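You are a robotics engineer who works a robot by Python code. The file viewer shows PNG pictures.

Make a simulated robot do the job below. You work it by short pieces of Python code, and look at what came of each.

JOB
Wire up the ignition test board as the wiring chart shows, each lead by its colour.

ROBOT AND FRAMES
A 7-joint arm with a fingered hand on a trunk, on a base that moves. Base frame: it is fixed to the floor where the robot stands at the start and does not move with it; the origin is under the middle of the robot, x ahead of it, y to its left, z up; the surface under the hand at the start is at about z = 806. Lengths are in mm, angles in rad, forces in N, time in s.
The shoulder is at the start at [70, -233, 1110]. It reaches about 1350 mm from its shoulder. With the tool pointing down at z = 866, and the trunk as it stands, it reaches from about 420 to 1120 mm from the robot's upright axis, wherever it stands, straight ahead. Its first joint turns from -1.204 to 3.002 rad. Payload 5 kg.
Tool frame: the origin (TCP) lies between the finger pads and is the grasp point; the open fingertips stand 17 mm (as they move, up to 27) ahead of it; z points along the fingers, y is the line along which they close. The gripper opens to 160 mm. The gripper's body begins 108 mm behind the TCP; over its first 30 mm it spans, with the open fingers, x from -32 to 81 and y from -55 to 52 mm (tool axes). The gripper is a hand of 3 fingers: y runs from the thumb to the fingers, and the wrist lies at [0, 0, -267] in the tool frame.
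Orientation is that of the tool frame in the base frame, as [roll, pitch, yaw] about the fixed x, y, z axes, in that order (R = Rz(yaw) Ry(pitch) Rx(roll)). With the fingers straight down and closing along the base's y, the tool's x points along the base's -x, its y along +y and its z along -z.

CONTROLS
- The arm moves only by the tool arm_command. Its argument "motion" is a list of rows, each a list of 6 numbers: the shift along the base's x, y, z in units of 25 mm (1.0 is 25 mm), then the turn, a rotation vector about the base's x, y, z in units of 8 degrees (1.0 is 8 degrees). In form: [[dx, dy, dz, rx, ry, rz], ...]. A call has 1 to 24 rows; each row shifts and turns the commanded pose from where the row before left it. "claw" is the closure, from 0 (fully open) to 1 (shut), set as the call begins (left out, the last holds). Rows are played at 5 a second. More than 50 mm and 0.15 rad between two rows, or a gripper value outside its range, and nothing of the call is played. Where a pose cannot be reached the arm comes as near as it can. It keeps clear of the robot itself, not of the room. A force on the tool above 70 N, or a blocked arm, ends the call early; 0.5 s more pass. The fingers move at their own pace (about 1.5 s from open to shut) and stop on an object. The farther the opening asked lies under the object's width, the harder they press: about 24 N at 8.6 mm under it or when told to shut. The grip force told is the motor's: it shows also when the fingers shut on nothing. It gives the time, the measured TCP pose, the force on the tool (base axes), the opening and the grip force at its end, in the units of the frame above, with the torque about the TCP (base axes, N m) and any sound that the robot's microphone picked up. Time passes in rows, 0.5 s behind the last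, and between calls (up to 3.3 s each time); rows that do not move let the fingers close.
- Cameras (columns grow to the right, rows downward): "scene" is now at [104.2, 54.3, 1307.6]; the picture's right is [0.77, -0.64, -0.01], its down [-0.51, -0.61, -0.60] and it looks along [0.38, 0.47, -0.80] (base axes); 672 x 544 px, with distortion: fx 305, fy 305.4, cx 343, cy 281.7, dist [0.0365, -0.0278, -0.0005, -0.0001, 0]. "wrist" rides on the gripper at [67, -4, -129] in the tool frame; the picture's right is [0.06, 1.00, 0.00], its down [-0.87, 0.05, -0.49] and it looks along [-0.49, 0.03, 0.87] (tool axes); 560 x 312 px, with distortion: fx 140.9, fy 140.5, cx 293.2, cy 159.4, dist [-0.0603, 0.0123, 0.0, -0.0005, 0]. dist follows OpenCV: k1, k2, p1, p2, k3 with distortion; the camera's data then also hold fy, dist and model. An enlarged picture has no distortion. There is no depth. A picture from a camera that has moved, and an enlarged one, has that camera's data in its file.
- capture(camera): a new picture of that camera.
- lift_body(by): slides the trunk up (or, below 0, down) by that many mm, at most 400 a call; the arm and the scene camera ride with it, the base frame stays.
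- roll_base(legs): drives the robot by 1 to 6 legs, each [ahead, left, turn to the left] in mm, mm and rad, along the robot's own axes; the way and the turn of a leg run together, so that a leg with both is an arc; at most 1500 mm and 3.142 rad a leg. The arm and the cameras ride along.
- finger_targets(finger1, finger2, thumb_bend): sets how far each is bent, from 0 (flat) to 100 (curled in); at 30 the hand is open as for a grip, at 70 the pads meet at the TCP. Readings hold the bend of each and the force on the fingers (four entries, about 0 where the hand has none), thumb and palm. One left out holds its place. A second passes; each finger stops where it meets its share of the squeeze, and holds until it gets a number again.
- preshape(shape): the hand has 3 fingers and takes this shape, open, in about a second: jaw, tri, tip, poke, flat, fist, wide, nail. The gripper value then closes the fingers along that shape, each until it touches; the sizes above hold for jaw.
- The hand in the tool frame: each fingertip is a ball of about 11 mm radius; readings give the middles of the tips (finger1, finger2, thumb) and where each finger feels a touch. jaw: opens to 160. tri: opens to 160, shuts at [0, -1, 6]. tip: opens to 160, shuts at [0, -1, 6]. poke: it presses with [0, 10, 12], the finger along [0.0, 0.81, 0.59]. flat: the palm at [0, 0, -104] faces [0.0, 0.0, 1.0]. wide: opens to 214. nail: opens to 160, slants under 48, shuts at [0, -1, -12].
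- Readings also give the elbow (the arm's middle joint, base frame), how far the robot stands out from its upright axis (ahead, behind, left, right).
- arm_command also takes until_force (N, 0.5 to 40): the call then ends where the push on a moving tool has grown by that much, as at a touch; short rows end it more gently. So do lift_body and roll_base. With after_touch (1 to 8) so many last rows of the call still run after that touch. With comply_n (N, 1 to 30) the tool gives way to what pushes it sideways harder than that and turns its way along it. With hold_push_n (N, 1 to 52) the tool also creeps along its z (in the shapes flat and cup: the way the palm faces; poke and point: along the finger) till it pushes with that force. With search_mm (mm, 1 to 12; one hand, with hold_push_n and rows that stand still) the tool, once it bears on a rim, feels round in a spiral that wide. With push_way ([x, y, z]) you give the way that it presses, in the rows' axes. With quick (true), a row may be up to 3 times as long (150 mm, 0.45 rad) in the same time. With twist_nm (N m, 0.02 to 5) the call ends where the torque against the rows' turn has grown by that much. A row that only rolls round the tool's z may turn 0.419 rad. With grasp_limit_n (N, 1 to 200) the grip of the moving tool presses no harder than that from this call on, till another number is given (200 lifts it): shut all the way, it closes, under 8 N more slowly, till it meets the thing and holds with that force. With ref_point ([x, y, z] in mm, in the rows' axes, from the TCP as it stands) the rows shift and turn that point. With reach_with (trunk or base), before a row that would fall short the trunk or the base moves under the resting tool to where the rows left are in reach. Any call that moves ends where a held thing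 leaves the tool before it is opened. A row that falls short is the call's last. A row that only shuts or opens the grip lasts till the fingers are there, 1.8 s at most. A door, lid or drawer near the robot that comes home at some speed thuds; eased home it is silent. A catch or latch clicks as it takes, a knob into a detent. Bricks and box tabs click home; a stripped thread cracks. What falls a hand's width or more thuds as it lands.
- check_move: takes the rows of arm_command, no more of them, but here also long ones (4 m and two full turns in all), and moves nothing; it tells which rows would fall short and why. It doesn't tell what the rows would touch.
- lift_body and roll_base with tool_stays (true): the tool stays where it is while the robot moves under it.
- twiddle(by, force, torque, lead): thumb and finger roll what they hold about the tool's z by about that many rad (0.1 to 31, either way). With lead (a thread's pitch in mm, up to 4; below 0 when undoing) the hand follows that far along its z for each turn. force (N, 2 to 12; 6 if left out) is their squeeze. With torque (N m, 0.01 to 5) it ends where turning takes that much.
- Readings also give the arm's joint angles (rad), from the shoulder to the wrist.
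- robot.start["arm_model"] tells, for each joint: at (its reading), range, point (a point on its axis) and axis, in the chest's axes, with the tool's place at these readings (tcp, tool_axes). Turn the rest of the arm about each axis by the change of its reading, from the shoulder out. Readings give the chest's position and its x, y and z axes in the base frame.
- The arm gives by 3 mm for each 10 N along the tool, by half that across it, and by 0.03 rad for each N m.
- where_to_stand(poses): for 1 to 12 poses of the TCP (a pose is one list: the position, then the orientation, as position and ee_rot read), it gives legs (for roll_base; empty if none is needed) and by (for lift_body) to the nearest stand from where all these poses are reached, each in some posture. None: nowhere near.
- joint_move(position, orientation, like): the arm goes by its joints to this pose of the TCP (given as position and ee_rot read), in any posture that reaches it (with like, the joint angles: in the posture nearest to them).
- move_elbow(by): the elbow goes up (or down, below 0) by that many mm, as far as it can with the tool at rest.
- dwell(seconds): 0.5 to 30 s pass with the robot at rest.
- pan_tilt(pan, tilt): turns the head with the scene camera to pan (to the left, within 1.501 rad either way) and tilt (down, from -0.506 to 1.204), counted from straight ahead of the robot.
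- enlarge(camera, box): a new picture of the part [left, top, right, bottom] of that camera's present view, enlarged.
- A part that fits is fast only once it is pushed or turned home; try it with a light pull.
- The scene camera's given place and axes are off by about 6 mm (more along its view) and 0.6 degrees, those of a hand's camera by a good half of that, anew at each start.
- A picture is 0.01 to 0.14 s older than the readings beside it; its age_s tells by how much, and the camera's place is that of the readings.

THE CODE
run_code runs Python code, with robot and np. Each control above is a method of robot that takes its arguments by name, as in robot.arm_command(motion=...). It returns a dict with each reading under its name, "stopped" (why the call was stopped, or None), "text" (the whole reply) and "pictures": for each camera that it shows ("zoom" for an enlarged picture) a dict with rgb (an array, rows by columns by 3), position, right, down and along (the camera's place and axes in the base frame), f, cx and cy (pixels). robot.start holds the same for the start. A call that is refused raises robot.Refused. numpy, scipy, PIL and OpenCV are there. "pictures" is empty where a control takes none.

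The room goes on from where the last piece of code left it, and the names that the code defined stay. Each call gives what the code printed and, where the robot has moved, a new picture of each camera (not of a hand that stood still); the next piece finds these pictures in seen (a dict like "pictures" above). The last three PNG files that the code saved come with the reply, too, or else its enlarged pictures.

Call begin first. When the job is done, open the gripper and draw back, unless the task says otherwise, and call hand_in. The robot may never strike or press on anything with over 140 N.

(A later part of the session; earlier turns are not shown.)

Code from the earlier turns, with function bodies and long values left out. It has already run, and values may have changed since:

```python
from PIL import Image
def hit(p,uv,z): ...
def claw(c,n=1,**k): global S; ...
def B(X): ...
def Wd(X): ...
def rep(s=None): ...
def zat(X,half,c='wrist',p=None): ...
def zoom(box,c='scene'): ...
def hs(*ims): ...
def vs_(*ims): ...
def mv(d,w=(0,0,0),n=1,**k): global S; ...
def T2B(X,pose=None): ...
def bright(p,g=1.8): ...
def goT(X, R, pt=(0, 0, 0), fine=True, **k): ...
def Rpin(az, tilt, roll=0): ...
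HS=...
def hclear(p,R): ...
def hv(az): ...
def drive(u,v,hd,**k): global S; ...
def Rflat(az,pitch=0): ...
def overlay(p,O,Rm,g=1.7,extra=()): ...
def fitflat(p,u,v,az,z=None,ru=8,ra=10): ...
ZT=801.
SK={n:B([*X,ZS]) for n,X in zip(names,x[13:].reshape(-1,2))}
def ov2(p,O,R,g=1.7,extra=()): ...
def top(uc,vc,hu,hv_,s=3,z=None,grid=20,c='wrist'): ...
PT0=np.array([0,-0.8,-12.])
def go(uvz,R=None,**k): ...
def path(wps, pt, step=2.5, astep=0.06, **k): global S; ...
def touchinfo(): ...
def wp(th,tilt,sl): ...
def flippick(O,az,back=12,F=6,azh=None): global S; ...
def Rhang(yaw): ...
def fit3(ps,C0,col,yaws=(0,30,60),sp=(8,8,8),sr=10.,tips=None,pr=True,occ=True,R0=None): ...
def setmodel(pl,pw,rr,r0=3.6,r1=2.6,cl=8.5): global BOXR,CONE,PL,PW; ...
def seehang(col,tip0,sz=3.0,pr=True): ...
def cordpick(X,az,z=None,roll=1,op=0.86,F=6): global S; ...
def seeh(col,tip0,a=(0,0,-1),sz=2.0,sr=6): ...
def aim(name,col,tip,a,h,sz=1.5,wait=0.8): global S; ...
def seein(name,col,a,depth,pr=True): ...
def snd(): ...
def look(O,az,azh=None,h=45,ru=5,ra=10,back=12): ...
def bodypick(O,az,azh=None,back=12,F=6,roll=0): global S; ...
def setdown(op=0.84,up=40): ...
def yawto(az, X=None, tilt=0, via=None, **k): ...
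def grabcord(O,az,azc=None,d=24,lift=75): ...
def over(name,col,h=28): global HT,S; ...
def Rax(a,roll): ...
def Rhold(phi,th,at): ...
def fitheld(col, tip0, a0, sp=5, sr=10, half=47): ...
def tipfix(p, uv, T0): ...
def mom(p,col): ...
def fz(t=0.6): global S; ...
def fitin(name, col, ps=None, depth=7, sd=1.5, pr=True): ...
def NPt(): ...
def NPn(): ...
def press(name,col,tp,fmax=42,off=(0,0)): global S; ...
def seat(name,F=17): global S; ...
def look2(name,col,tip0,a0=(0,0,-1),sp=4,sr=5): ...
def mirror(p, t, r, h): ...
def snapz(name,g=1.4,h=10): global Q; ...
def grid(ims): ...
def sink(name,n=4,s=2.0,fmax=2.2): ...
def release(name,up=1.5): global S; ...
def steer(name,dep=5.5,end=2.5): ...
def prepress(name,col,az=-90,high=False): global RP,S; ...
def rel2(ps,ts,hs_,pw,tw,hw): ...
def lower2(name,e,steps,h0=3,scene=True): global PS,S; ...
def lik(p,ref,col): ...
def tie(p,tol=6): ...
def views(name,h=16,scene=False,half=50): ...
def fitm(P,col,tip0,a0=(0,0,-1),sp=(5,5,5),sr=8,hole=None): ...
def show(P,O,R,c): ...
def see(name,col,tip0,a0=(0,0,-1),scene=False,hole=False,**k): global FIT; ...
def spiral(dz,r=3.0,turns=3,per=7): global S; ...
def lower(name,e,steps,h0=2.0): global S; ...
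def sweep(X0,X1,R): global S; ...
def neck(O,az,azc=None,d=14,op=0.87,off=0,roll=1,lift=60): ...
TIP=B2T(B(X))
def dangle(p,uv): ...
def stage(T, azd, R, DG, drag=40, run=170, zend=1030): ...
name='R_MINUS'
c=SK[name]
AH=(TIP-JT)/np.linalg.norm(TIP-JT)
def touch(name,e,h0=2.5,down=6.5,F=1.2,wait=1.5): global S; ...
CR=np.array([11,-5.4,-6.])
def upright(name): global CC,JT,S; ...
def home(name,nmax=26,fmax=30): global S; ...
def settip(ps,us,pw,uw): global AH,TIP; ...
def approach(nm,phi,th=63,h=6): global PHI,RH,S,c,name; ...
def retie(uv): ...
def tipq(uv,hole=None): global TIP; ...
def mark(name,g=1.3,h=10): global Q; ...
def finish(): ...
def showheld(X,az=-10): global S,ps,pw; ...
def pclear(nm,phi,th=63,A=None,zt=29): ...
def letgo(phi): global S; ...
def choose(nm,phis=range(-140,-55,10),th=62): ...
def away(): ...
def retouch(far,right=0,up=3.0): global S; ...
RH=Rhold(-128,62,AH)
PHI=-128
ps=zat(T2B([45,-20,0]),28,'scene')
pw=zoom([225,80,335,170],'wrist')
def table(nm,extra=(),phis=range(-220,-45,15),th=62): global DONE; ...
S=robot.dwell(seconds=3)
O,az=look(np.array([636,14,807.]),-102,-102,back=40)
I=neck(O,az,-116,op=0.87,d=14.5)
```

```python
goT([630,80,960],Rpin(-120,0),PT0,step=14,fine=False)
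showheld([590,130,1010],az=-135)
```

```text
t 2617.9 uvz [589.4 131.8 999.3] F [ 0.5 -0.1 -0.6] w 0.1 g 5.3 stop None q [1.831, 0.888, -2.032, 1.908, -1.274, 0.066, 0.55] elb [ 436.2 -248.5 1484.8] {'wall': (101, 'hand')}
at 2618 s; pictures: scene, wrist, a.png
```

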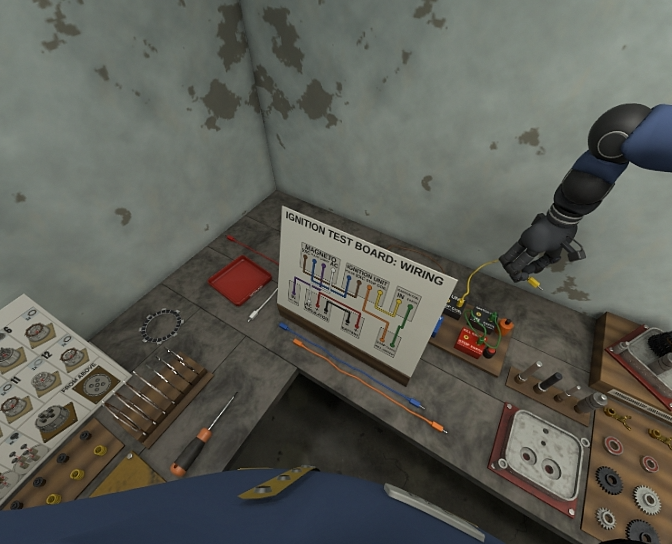

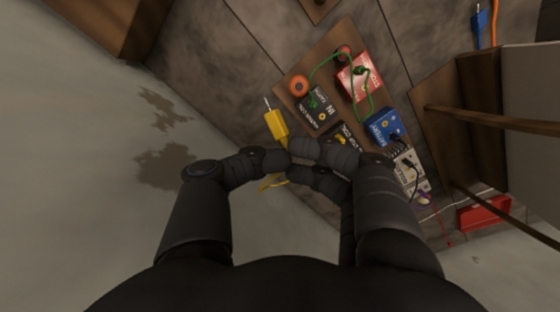

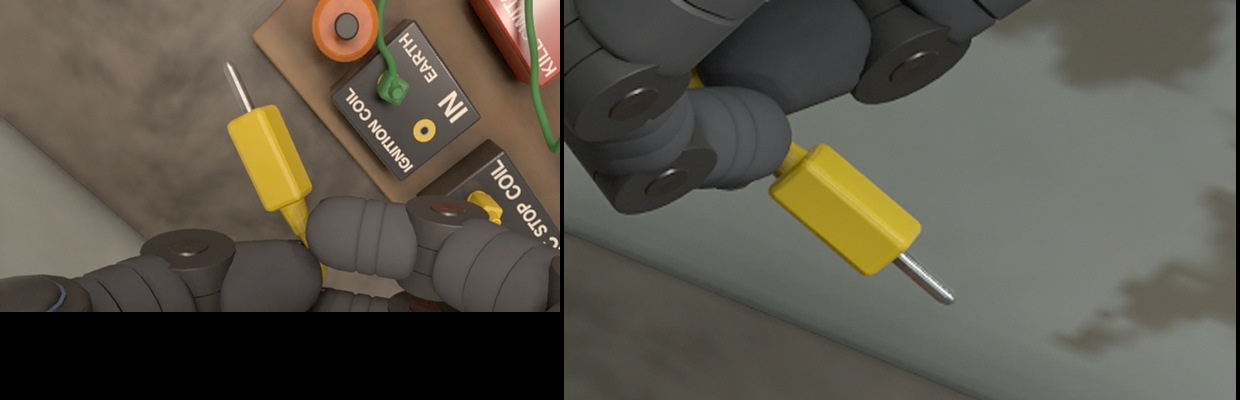

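```python
settip(ps,(389,302),pw,(227,62))
for th in (62,55):
    print('th',th); choose('C_IN',range(-115,-75,5),th)
```

```text
held tip [ 53.8 -27.5   1.6] [0.2 0.2] 48.79933169092333
th 62
-115 [(2, 'coil', 3), (5, 'C_EARTH', 2)] (9, 'shafts', 2)
-110 [(6, 'coil', 12), (8, 'C_EARTH', 2)] (8, 'shafts', 5)
-105 [(9, 'coil', 12), (11, 'C_EARTH', 2)] (11, 'shafts', 5)
-100 [(13, 'C_EARTH', 4), (14, 'coil', 12)] (19, 'shafts', 5)
-95 [(15, 'C_EARTH', 4), (19, 'coil', 12)] (28, 'shafts', 5)
-90 [(15, 'C_EARTH', 6), (24, 'coil', 12)] (39, 'shafts', 5)
-85 [(14, 'C_EARTH', 6), (29, 'coil', 12)] (50, 'shafts', 5)
-80 [(13, 'C_EARTH', 6), (33, 'coil', 10)] (62, 'shafts', 4)
th 55
-115 [(4, 'coil', 3), (6, 'C_EARTH', 2)] (13, 'shafts', 5)
-110 [(8, 'C_EARTH', 2), (9, 'coil', 3)] (11, 'shafts', 5)
-105 [(11, 'C_EARTH', 2), (15, 'coil', 12)] (13, 'shafts', 5)
-100 [(14, 'C_EARTH', 4), (19, 'coil', 12)] (20, 'shafts', 5)
-95 [(16, 'C_EARTH', 4), (23, 'coil', 12)] (29, 'shafts', 5)
-90 [(16, 'C_EARTH', 6), (28, 'coil', 12)] (39, 'shafts', 5)
-85 [(15, 'C_EARTH', 6), (33, 'coil', 12)] (50, 'shafts', 5)
-80 [(14, 'C_EARTH', 6), (37, 'coil', 0)] (62, 'shafts', 5)
at 2618 s; pictures: none, as the robot has not moved
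```

```python
def approach(nm,phi,th=62,h=6,F=5):
    global name,c,PHI,RH,S
    name=nm; c=SK[nm]; PHI=phi; RH=Rhold(phi,th,AH); print(hclear(Wd(c+[0,0,30])-RH@CR,RH),'cam',B(Wd(c+[0,0,30])+RH@([67,-4,-129]-CR)))
    goT(c+[0,0,125],Rhold(phi,30,AH),CR,step=12,astep=0.08,fine=False); goT(c+[0,0,55],RH,TIP,step=10,astep=0.08,fine=False)
    goT(c+[0,0,h],RH,TIP,step=5,until_force=F); print('stop',S['stopped']); S=robot.dwell(seconds=2.5); rep(); mark(nm).save('a.png')
def near(g=1.6):
    p=zat(SK[name]+[0,0,3],16,'wrist'); vs_(Image.open('a.png'),bright(p,g)).save('a.png')
approach('C_IN',-100,th=60)
```

```text
(19, 'shafts', 5) cam [491.4  43.5 897. ]
stop None
t 2628.0 uvz [546.2 196.5 904.7] F [ 0.9 -0.4 -0.1] w 0.1 g 4.6 stop None q [1.26, 1.255, -1.948, 1.957, -0.03, 0.185, -0.03] elb [ 306.4 -412.7 1336.7] {'top': (85, 'hand'), 'plinth': (88, 'fore'), 'shafts': (28, 'hand')}
[275.  95.] [273. 121.] []
at 2628 s; pictures: scene, wrist, a.png
```

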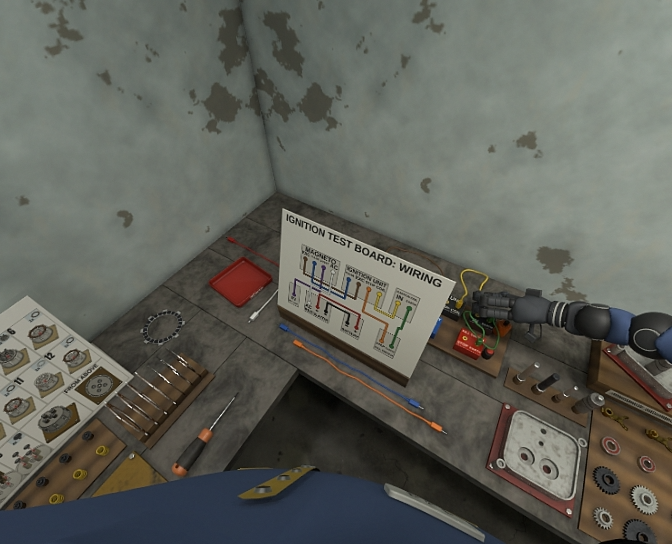

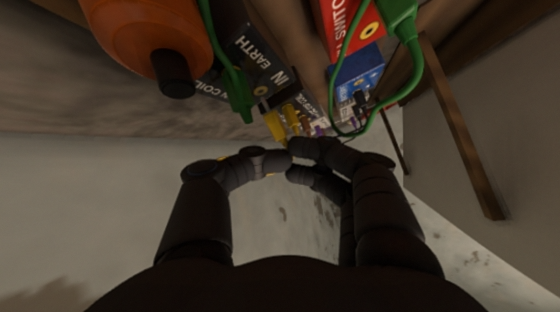

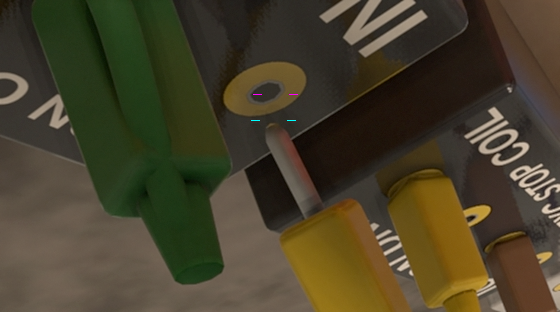

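```python
e=tipq((270,124),(266,91)); touch(name,e); near()
```

```text
off [-1.3 -1.3  0. ]
TIP [ 53.3 -28.    1.4] e [2.2 2.  3.5]
[264.  95.] [265. 128.] []
tip z [-2.9  0.1 -2.3] False [-0.1  0.3  0.7]
[263.  94.] [257.  86.] []
at 2635 s; pictures: scene, wrist, a.png
```

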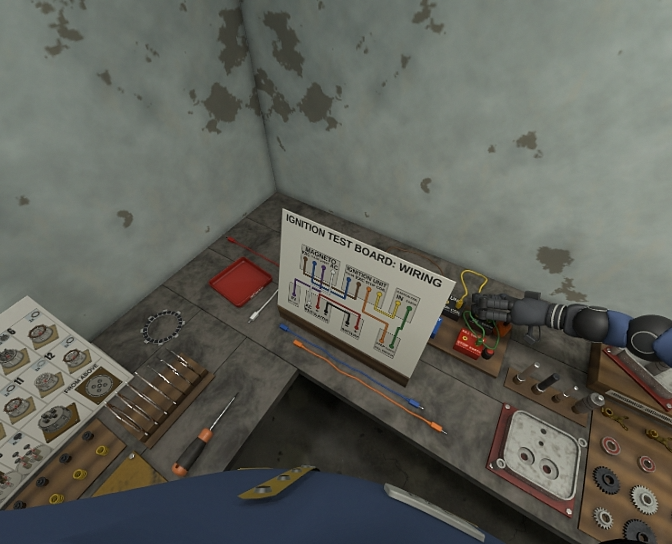

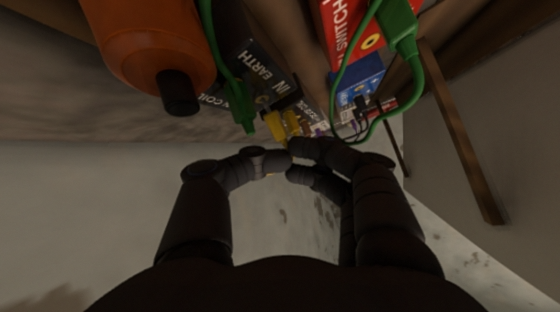

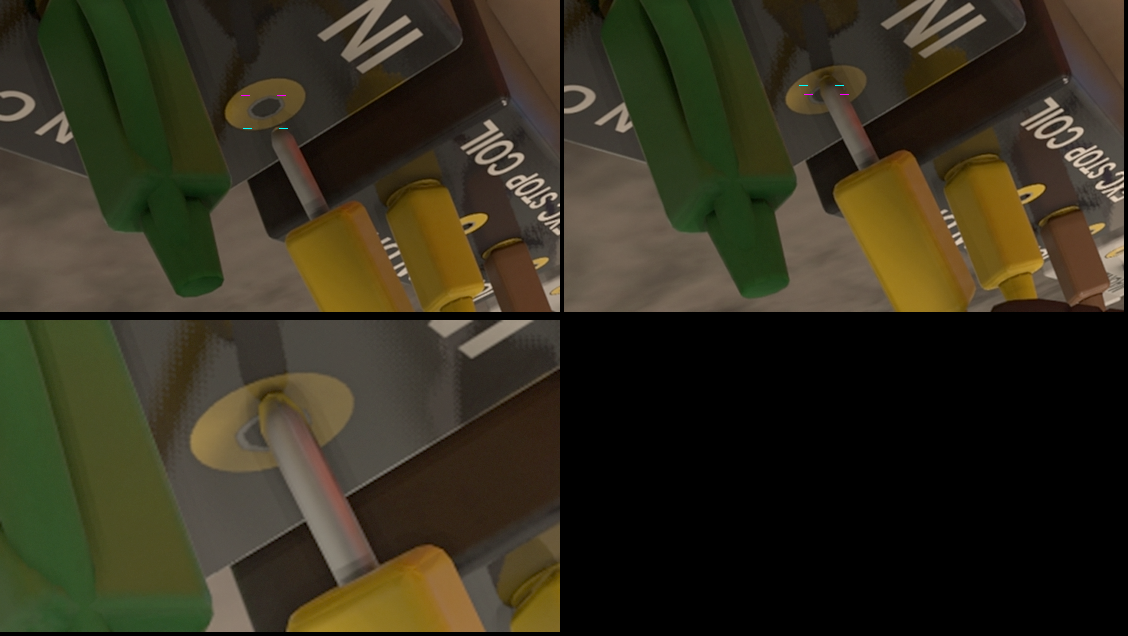

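```python
retouch(3.3,-0.7); near()
```

```text
[261.  94.] [261. 108.] []
tip [-0.   1.9 -2.6] True [ 0.2 -0.1 -0.2]
[264.  93.] [263.  89.] []
at 2641 s; pictures: scene, wrist, a.png
```

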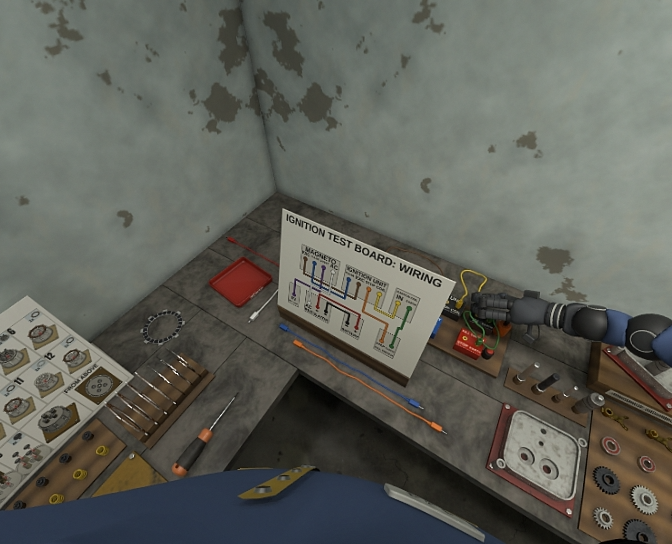

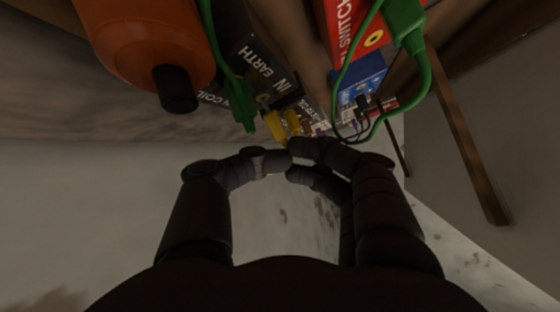

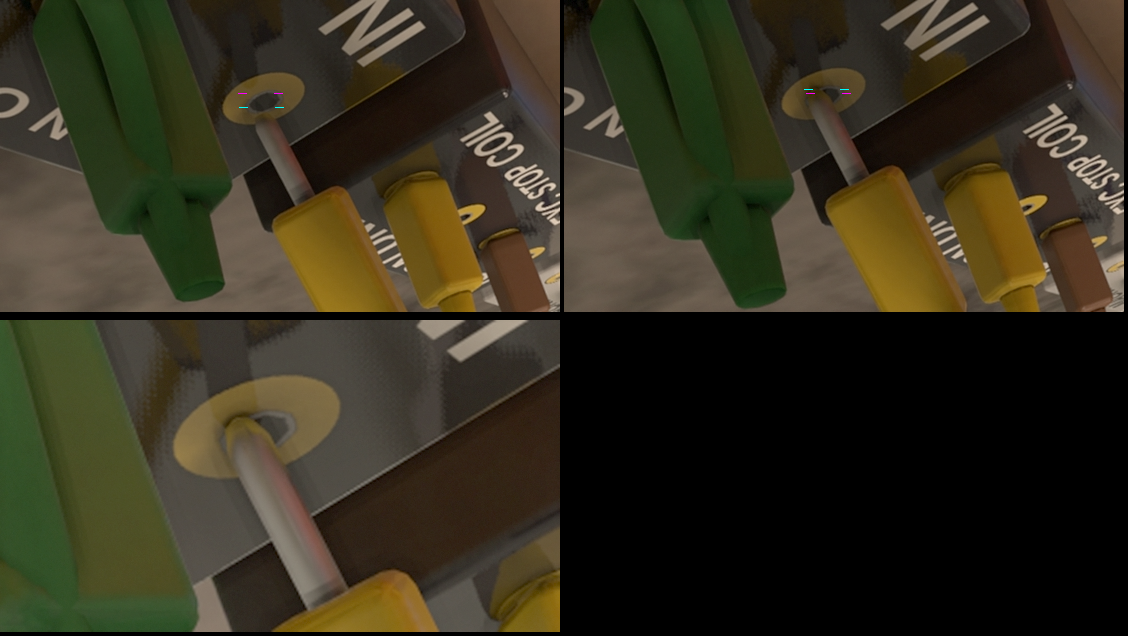

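```python
retouch(2.4,1.3); near()
```

```text
[265.  90.] [275. 108.] []
tip [ 1.7  4.6 -5.1] False [ 0.1 -0.   0.9]
[264.  89.] [259.  80.] []
at 2648 s; pictures: scene, wrist, a.png
```

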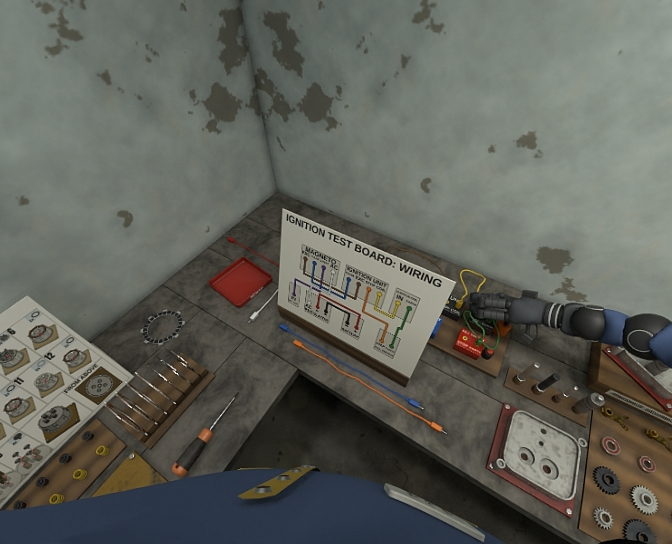

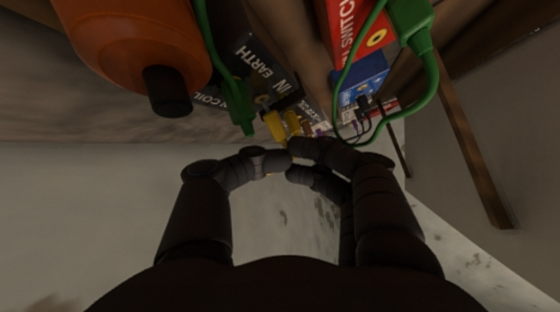

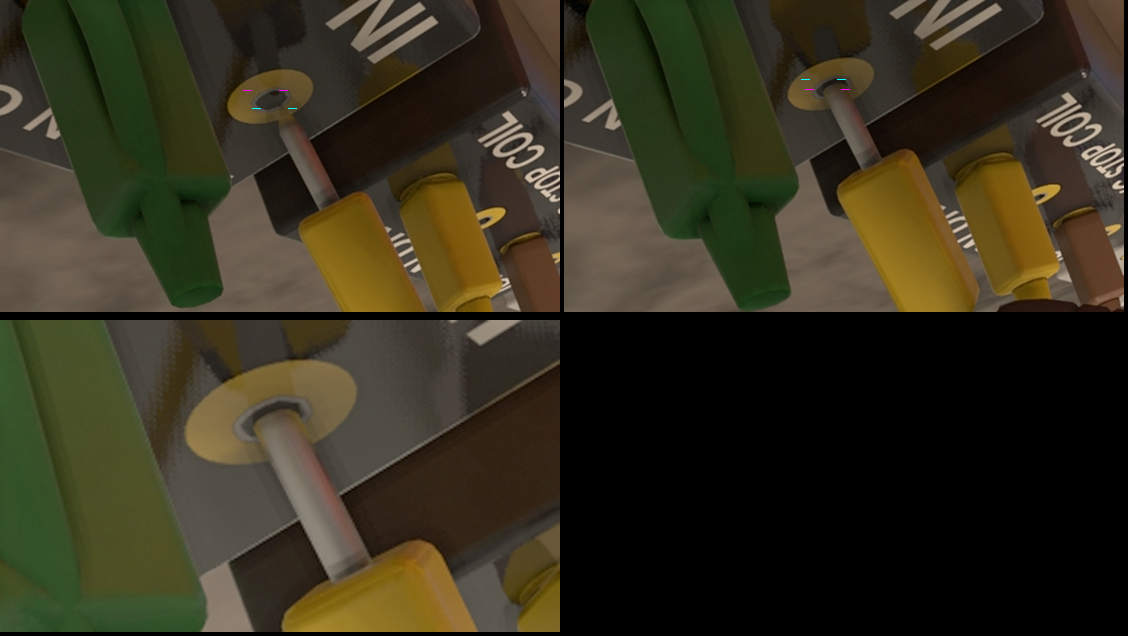

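```python
I=finish()
```

```text
JT [12.4 -6.1 -6. ] r0 [ 5.2 22.2 38.9] [ 3.5 17.7 40.4]F1.0 [ 0.1 15.2 41.7]F2.1 [ 3.   7.6 40.2]F3.0 [ 0.9  3.6 43.3]F0.0 [ 1.2  0.3 41.9]F2.2
C_IN SNAP 41/3 37/2 37/4 38/4 37/7 37/8 34/10 32/10 30/8 seat 12 [ 0.2  0.6 29.7] [-0.2  1.3 12.3]
up [ 1.1 -0.4 -0.5] None
t 2678.1 uvz [531.3 157.5 977.9] F [ 1.1 -0.4 -0.5] w 88.1 g 0.0 stop None q [1.74, 0.864, -1.995, 2.009, -1.264, -0.03, 0.546] elb [ 449.4 -234.8 1479.3] {}
at 2678 s; pictures: scene, wrist, a.png
```

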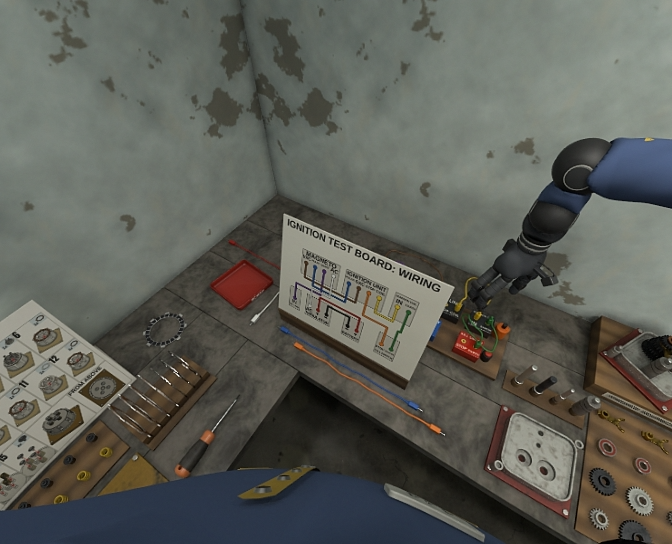

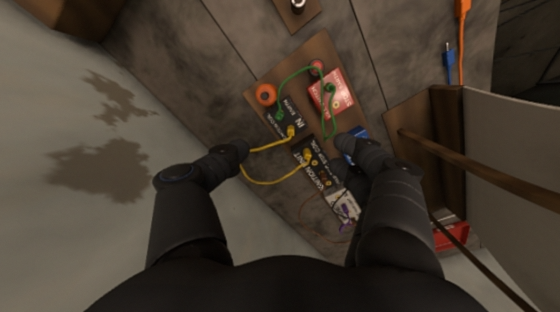

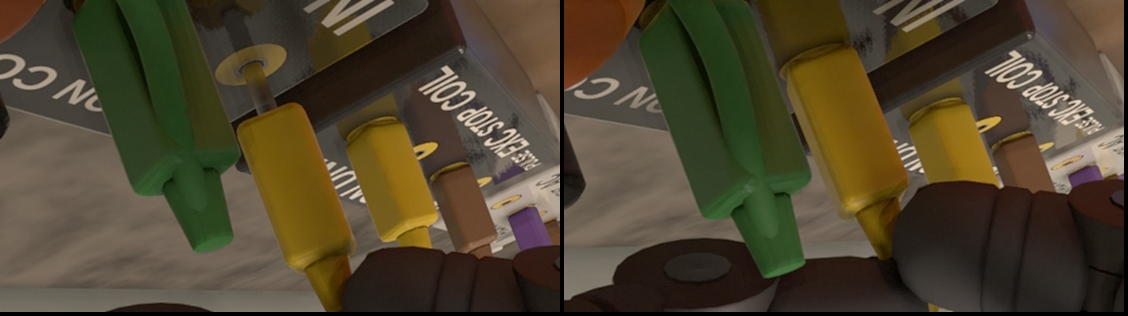

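```python
mv([0,0,50],n=3); claw(0.87,3)
drive(-95,211,20,tool_stays=True)
yawto(-90,[520,450,1050]); goT([470,700,950],Rpin(-90,0),PT0,step=20); rep()
I,p=top(440,690,110,120,s=3.2); I.save('a.png')
for X in ([419,658,812],[418,712,812]): print(hclear(Wd(X)-Rpin(-90,0)@PT0,Rpin(-90,0)))
print(HS)
```

```text
(array([-96.2, 209.9]), np.float64(19.95748728613369)) None
t 2692.4 uvz [470.2 700.7 938.4] F [ 0.1 -1.2  0.4] w 20.0 g 0.1 stop None q [1.689, -0.126, -1.96, 1.449, -1.178, 0.157, 0.367] elb [ 530.6  300.8 1455.1] {'chart': (68, 'hand')}
(33, 'chart', 0)
(34, 'top', 9)
[[   0.    0. -267.   52.]
 [   0.    0. -220.   42.]
 [   0.    0. -180.   42.]
 [   0.  -20. -135.   36.]
 [   0.   20. -135.   36.]
 [  67.   -4. -129.   20.]
 [  40.   -4. -129.   12.]
 [  15.   56.  -51.   15.]
 [ -15.   56.  -51.   15.]
 [   0.  -57.  -51.   16.]]
at 2692 s; pictures: scene, wrist, a.png
```

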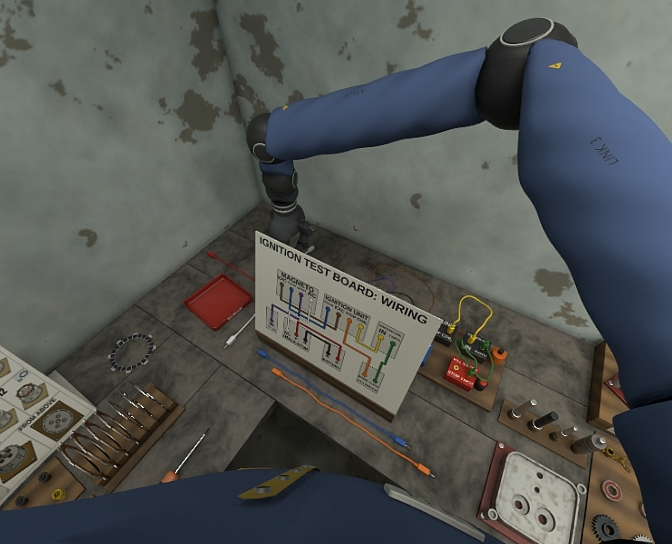

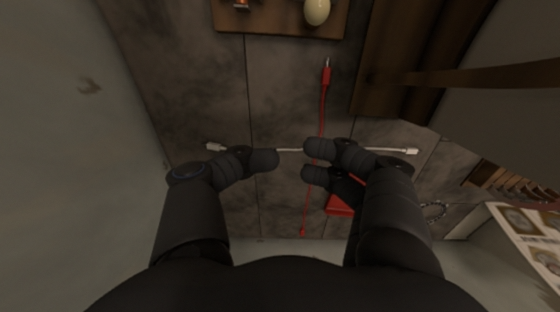

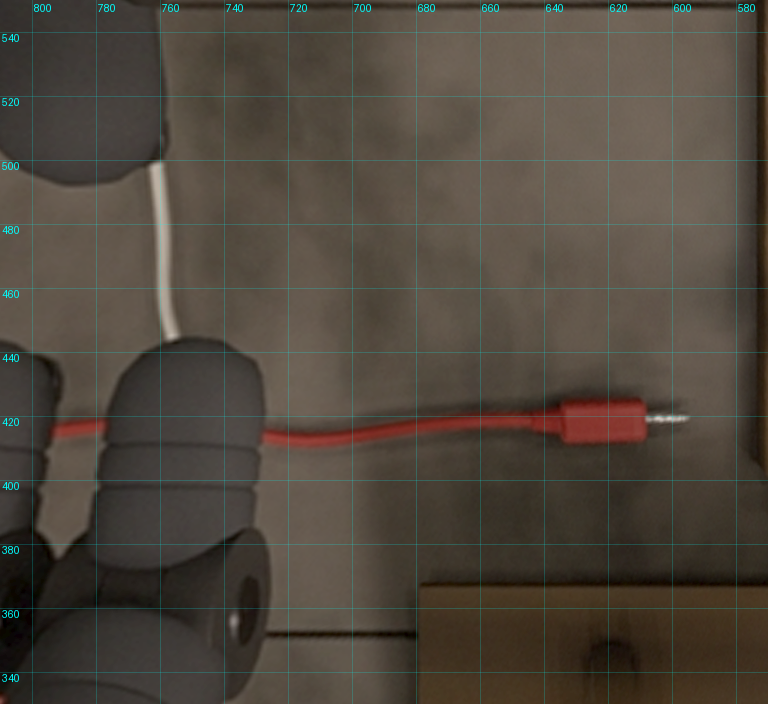

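```python
goT([440,655,880],Rpin(-100,0,6),PT0,step=12); rep()
goT([430,657,850],Rpin(-100,0,6),PT0,step=8,until_force=4); rep()
O=np.array([419,608,807.]); az=-90
p=zat(O-hv(az)*18,50,'wrist'); O,az,sc=fitflat(p,O[0],O[1],az,z=O[2],ru=5,ra=10); print(O,az,sc); IMP=overlay(p,O,Rflat(az))
I,p=top(400,645,60,60,s=5); hs(IMP,I).save('a.png')
```

```text
t 2695.0 uvz [440.1 655.4 871.2] F [-0.5  0.2 -0.5] w 20.0 g 0.0 stop None q [1.59, -0.038, -1.958, 1.534, -1.129, 0.119, 0.532] elb [ 553.2  261.5 1394.8] {'wall': (119, 'upper'), 'chart': (55, 'hand'), 'top': (91, 'hand')}
t 2696.8 uvz [427.2 658.1 838.1] F [-0.5 -0.4 -0.2] w 20.0 g 0.0 stop None q [1.548, -0.056, -1.977, 1.517, -1.112, 0.082, 0.532] elb [ 547.8  268.8 1369.3] {'chart': (43, 'wrist'), 'top': (58, 'hand')}
[419.7 611.2 807. ] -86.9227433610524 80.05272184857549
at 2697 s; pictures: scene, wrist, a.png
```

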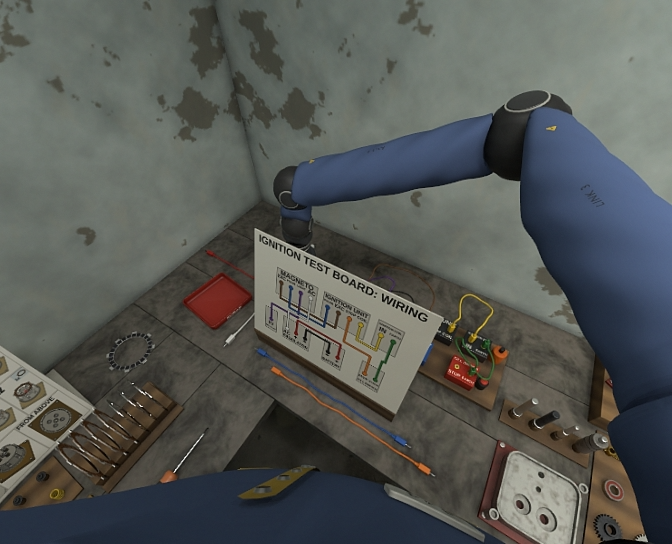

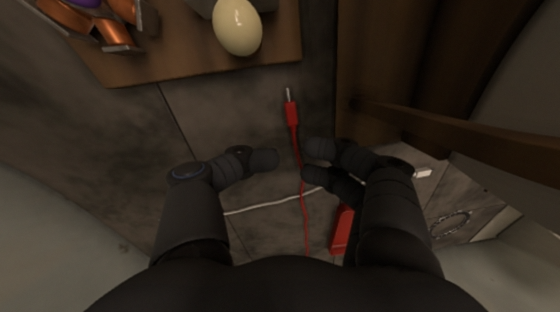

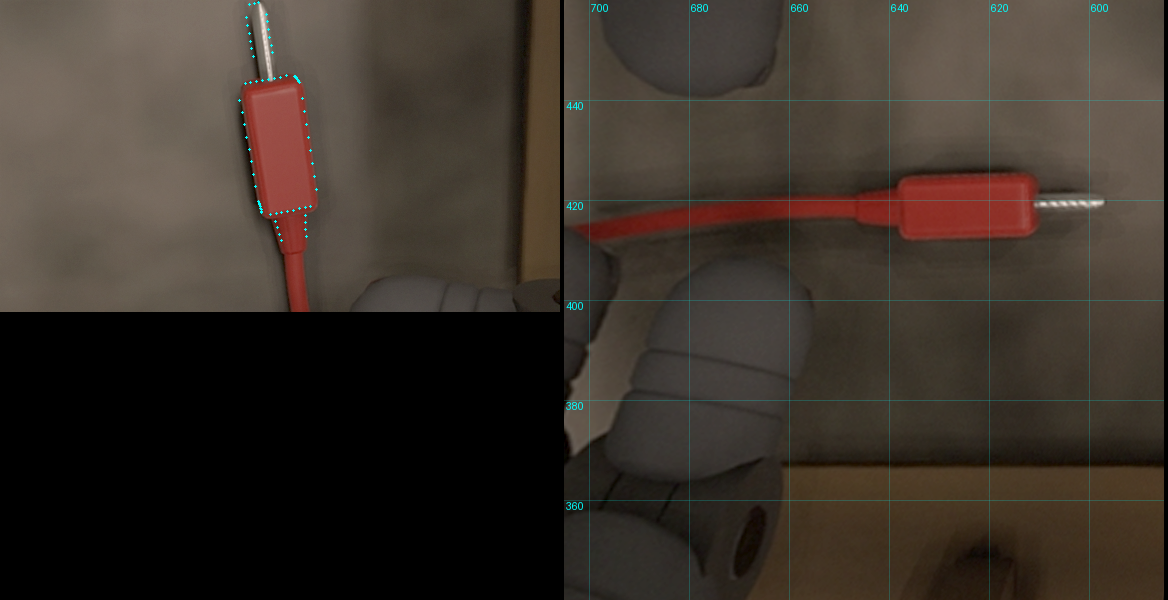

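```python
col='red'
cordpick([423,660.5],-96,ZT,roll=5,op=0.87,F=12); mv([15,0,60],n=8); bright(zoom([235,100,345,190],'wrist'),1.7).save('b.png'); rep()
```

```text
down 1.3
shut 0.3 [[14.8, 5.7, -11.4], [-15.1, 5.8, -12.0], [-0.1, -10.2, -12.9]] [[16.1, -2.9, -7.2], None, [0.6, -10.5, -1.2]] [1.1, 0.0, 0.1, 0.0, 1.9, 0.1]
t 2705.7 uvz [438.  660.5 859.6] F [0.2 0.6 0. ] w 0.3 g 12.3 stop None q [1.566, -0.068, -1.976, 1.497, -1.134, 0.098, 0.457] elb [ 545.7  274.4 1386.6] {'chart': (49, 'wrist'), 'top': (81, 'hand')}
at 2706 s; pictures: scene, wrist, b.png
```

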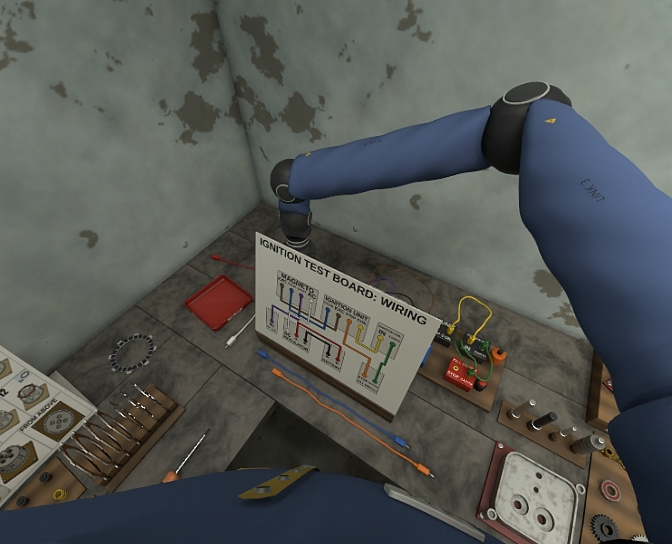

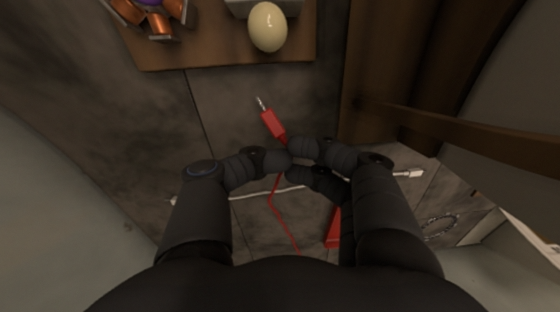

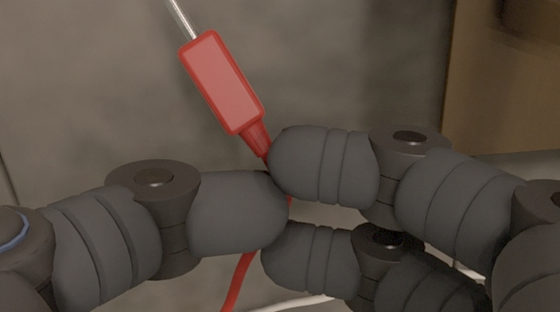

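```python
R=Rpin(-100,0)
goT([480,730,980],R,PT0,step=14,fine=False); goT([480,800,1150],R,PT0,step=14,fine=False); goT([490,790,1285],R,PT0,step=12,fine=False); S=robot.dwell(seconds=3); rep()
p=zat([500,810,930],50,'scene'); bright(p,1.3).save('b.png')
ps=zat(T2B([45,-20,0]),28,'scene'); pw=zoom([225,80,335,170],'wrist')
hs(bright(pw,1.5),bright(ps,1.3).crop((0,0,672,400))).save('a.png')
```

```text
t 2718.8 uvz [ 489.4  788.9 1272.6] F [-0.7  0.   0.3] w 0.3 g 11.9 stop None q [2.161, -0.293, -1.986, 1.166, -1.244, 0.744, 0.421] elb [ 404.   352.8 1687.1] {}
at 2720 s; pictures: scene, wrist, b.png, a.png
```

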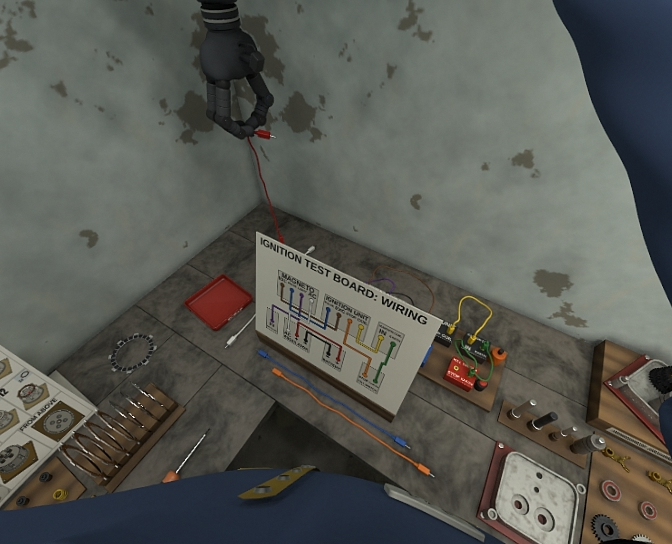

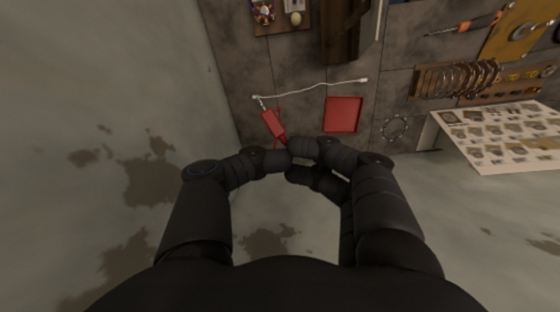

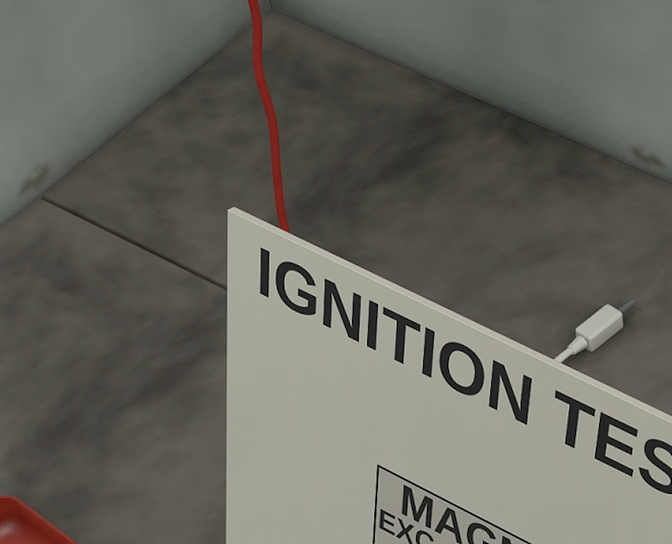

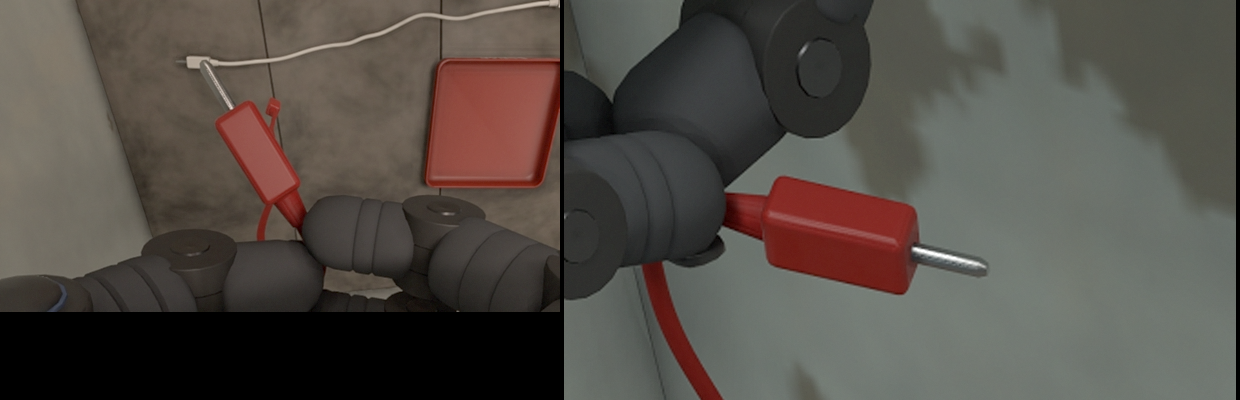

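```python
settip(ps,(425,269),pw,(202,62))
X=B(hit(pw,(274,102),1285-375)); DG=X-T2B(PT0); DG[2]=-386; print(DG)
stage([505,738],-90,R,DG)
X=np.array([505,738,ZT])-DG
goT([X[0],X[1]-315,1000],R,PT0,step=10,fine=False); rep()
p=zoom([230,150,350,260],'wrist'); bright(p,1.5).save('a.png')
```

```text
held tip [ 53.8 -31.8   1.2] [0.9 0.9] 50.795895865689545
[  46.6    9.5 -386. ]
t 2740.4 uvz [457.1 414.6 986.8] F [0.  0.6 0.5] w 0.3 g 11.6 stop None q [1.92, 0.281, -2.133, 2.108, -1.018, 0.065, 0.705] elb [ 581.1   78.3 1571.4] {'wall': (94, 'upper'), 'chart': (46, 'hand')}
at 2740 s; pictures: scene, wrist, a.png
```

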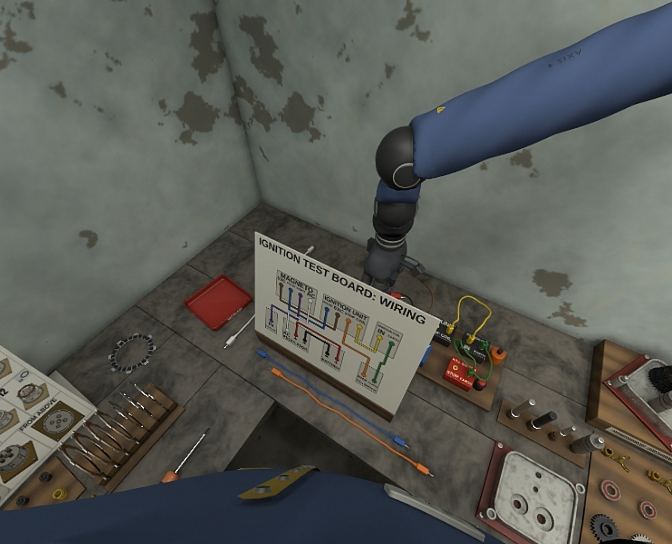

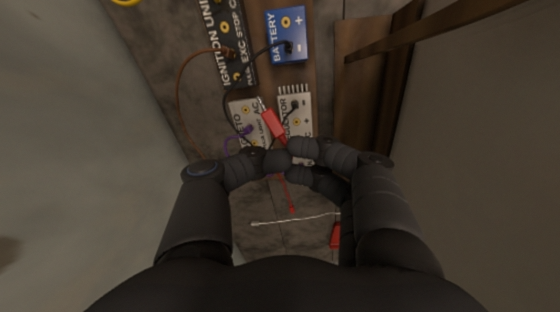

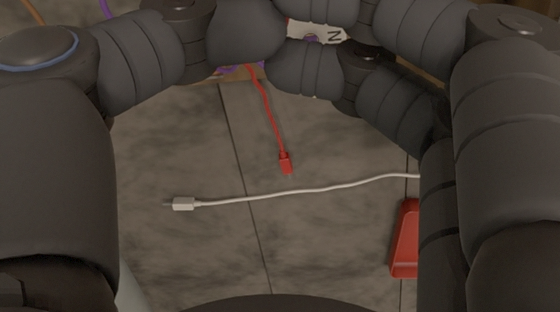

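```python
print(B(hit(p,(287,173),807)),B(hit(p,(283,150),807)))
choose('R_PLUS',range(-110,-80,5),62)
approach('R_PLUS',-98,th=62)
```

```text
[494.  723.2 807. ] [494.1 684.3 807. ]
-110 [(7, 'R_MINUS', 2), (20, 'B_MINUS', 12)] (24, 'chart', 0)
-105 [(10, 'R_MINUS', 2), (24, 'B_MINUS', 10)] (42, 'chart', 0)
-100 [(12, 'R_MINUS', 4), (23, 'B_MINUS', 10)] (60, 'chart', 0)
-95 [(14, 'R_MINUS', 4), (19, 'B_MINUS', 0)] (66, 'top', 9)
-90 [(11, 'B_MINUS', 0), (15, 'R_MINUS', 6)] (66, 'top', 9)
-85 [(4, 'B_MINUS', 0), (14, 'R_MINUS', 6)] (66, 'top', 9)
(66, 'chart', 0) cam [400.5 291.5 894.4]
stop None
t 2750.5 uvz [453.9 442.2 908.6] F [0.8 1.3 0.5] w 0.3 g 12.1 stop None q [1.243, 0.864, -2.072, 2.206, 0.183, -0.387, 0.051] elb [ 528.1 -240.5 1259. ] {'chart': (50, 'hand'), 'top': (83, 'hand'), 'shafts': (115, 'fore')}
[253.  99.] [264. 126.] ['R_AC']
at 2751 s; pictures: scene, wrist, a.png
```

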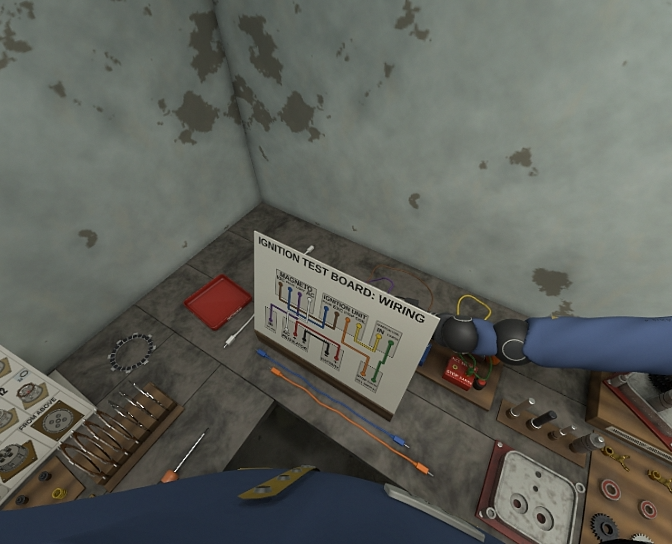

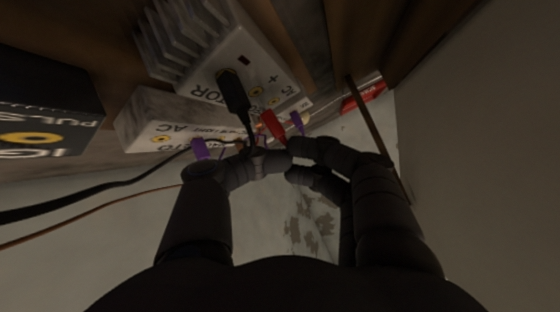

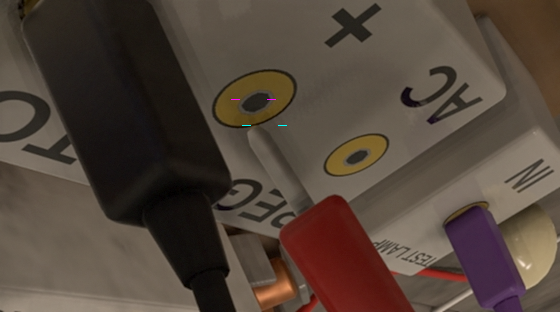

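```python
e=tipq((254,129),(256,102)); touch(name,e); near()
```

```text
off [ 0.1 -0.7  0. ]
TIP [ 53.2 -33.3   0.8] e [ 1.2 -2.3  4.7]
[254. 100.] [268. 116.] []
tip z [-0.3  0.6 -2.6] True [0.1 0.7 1.3]
[252. 101.] [248.  90.] []
at 2758 s; pictures: scene, wrist, a.png
```

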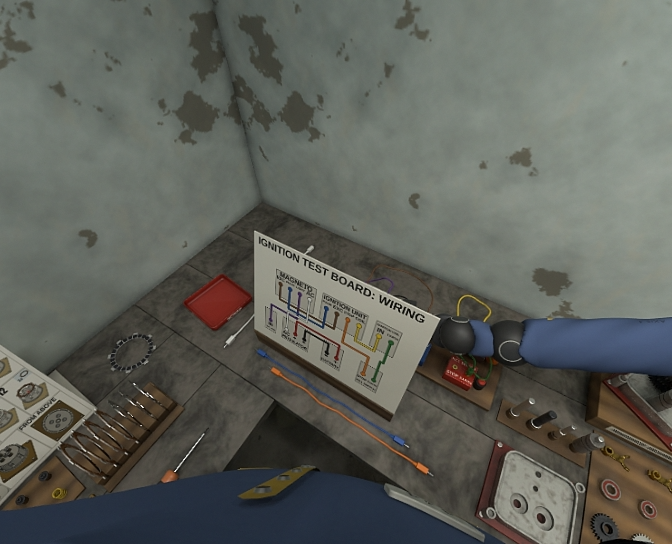

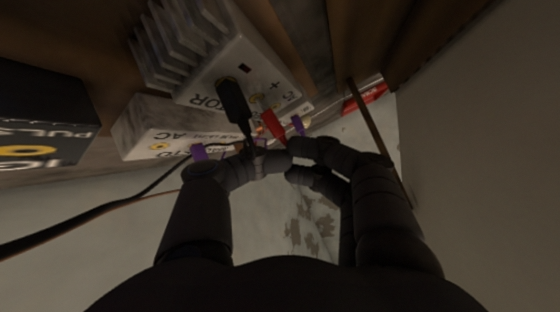

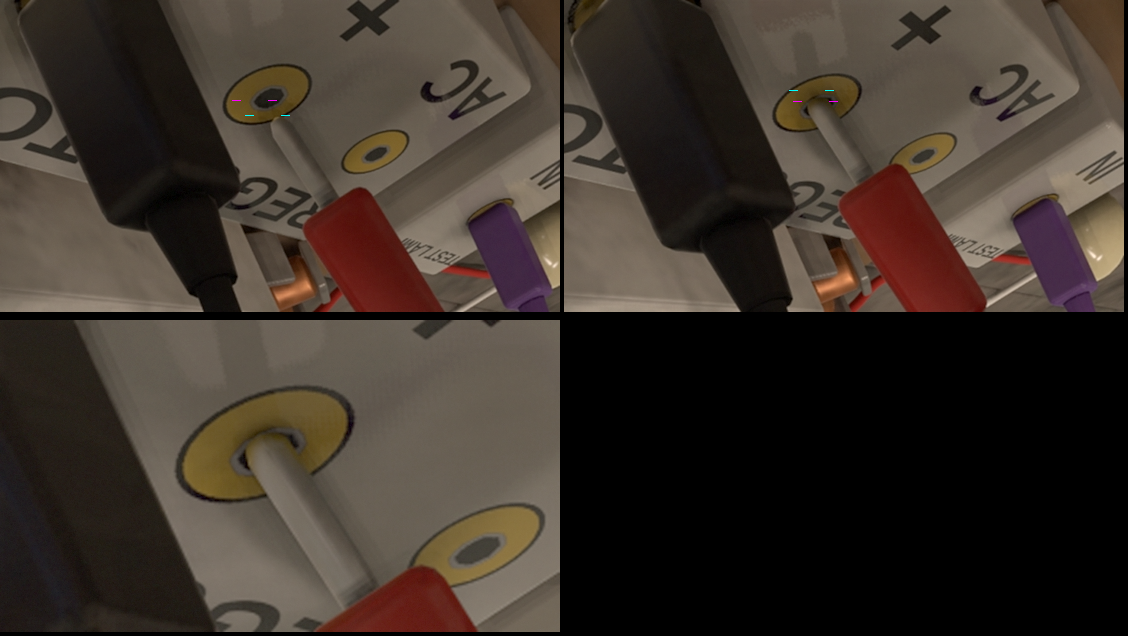

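```python
retouch(2.8,0.1); near()
```

```text
[252. 100.] [263. 106.] []
tip [ 1.6  2.8 -4.3] True [-0.  -0.1  1.3]
[252.  99.] [247.  86.] []
at 2764 s; pictures: scene, wrist, a.png
```

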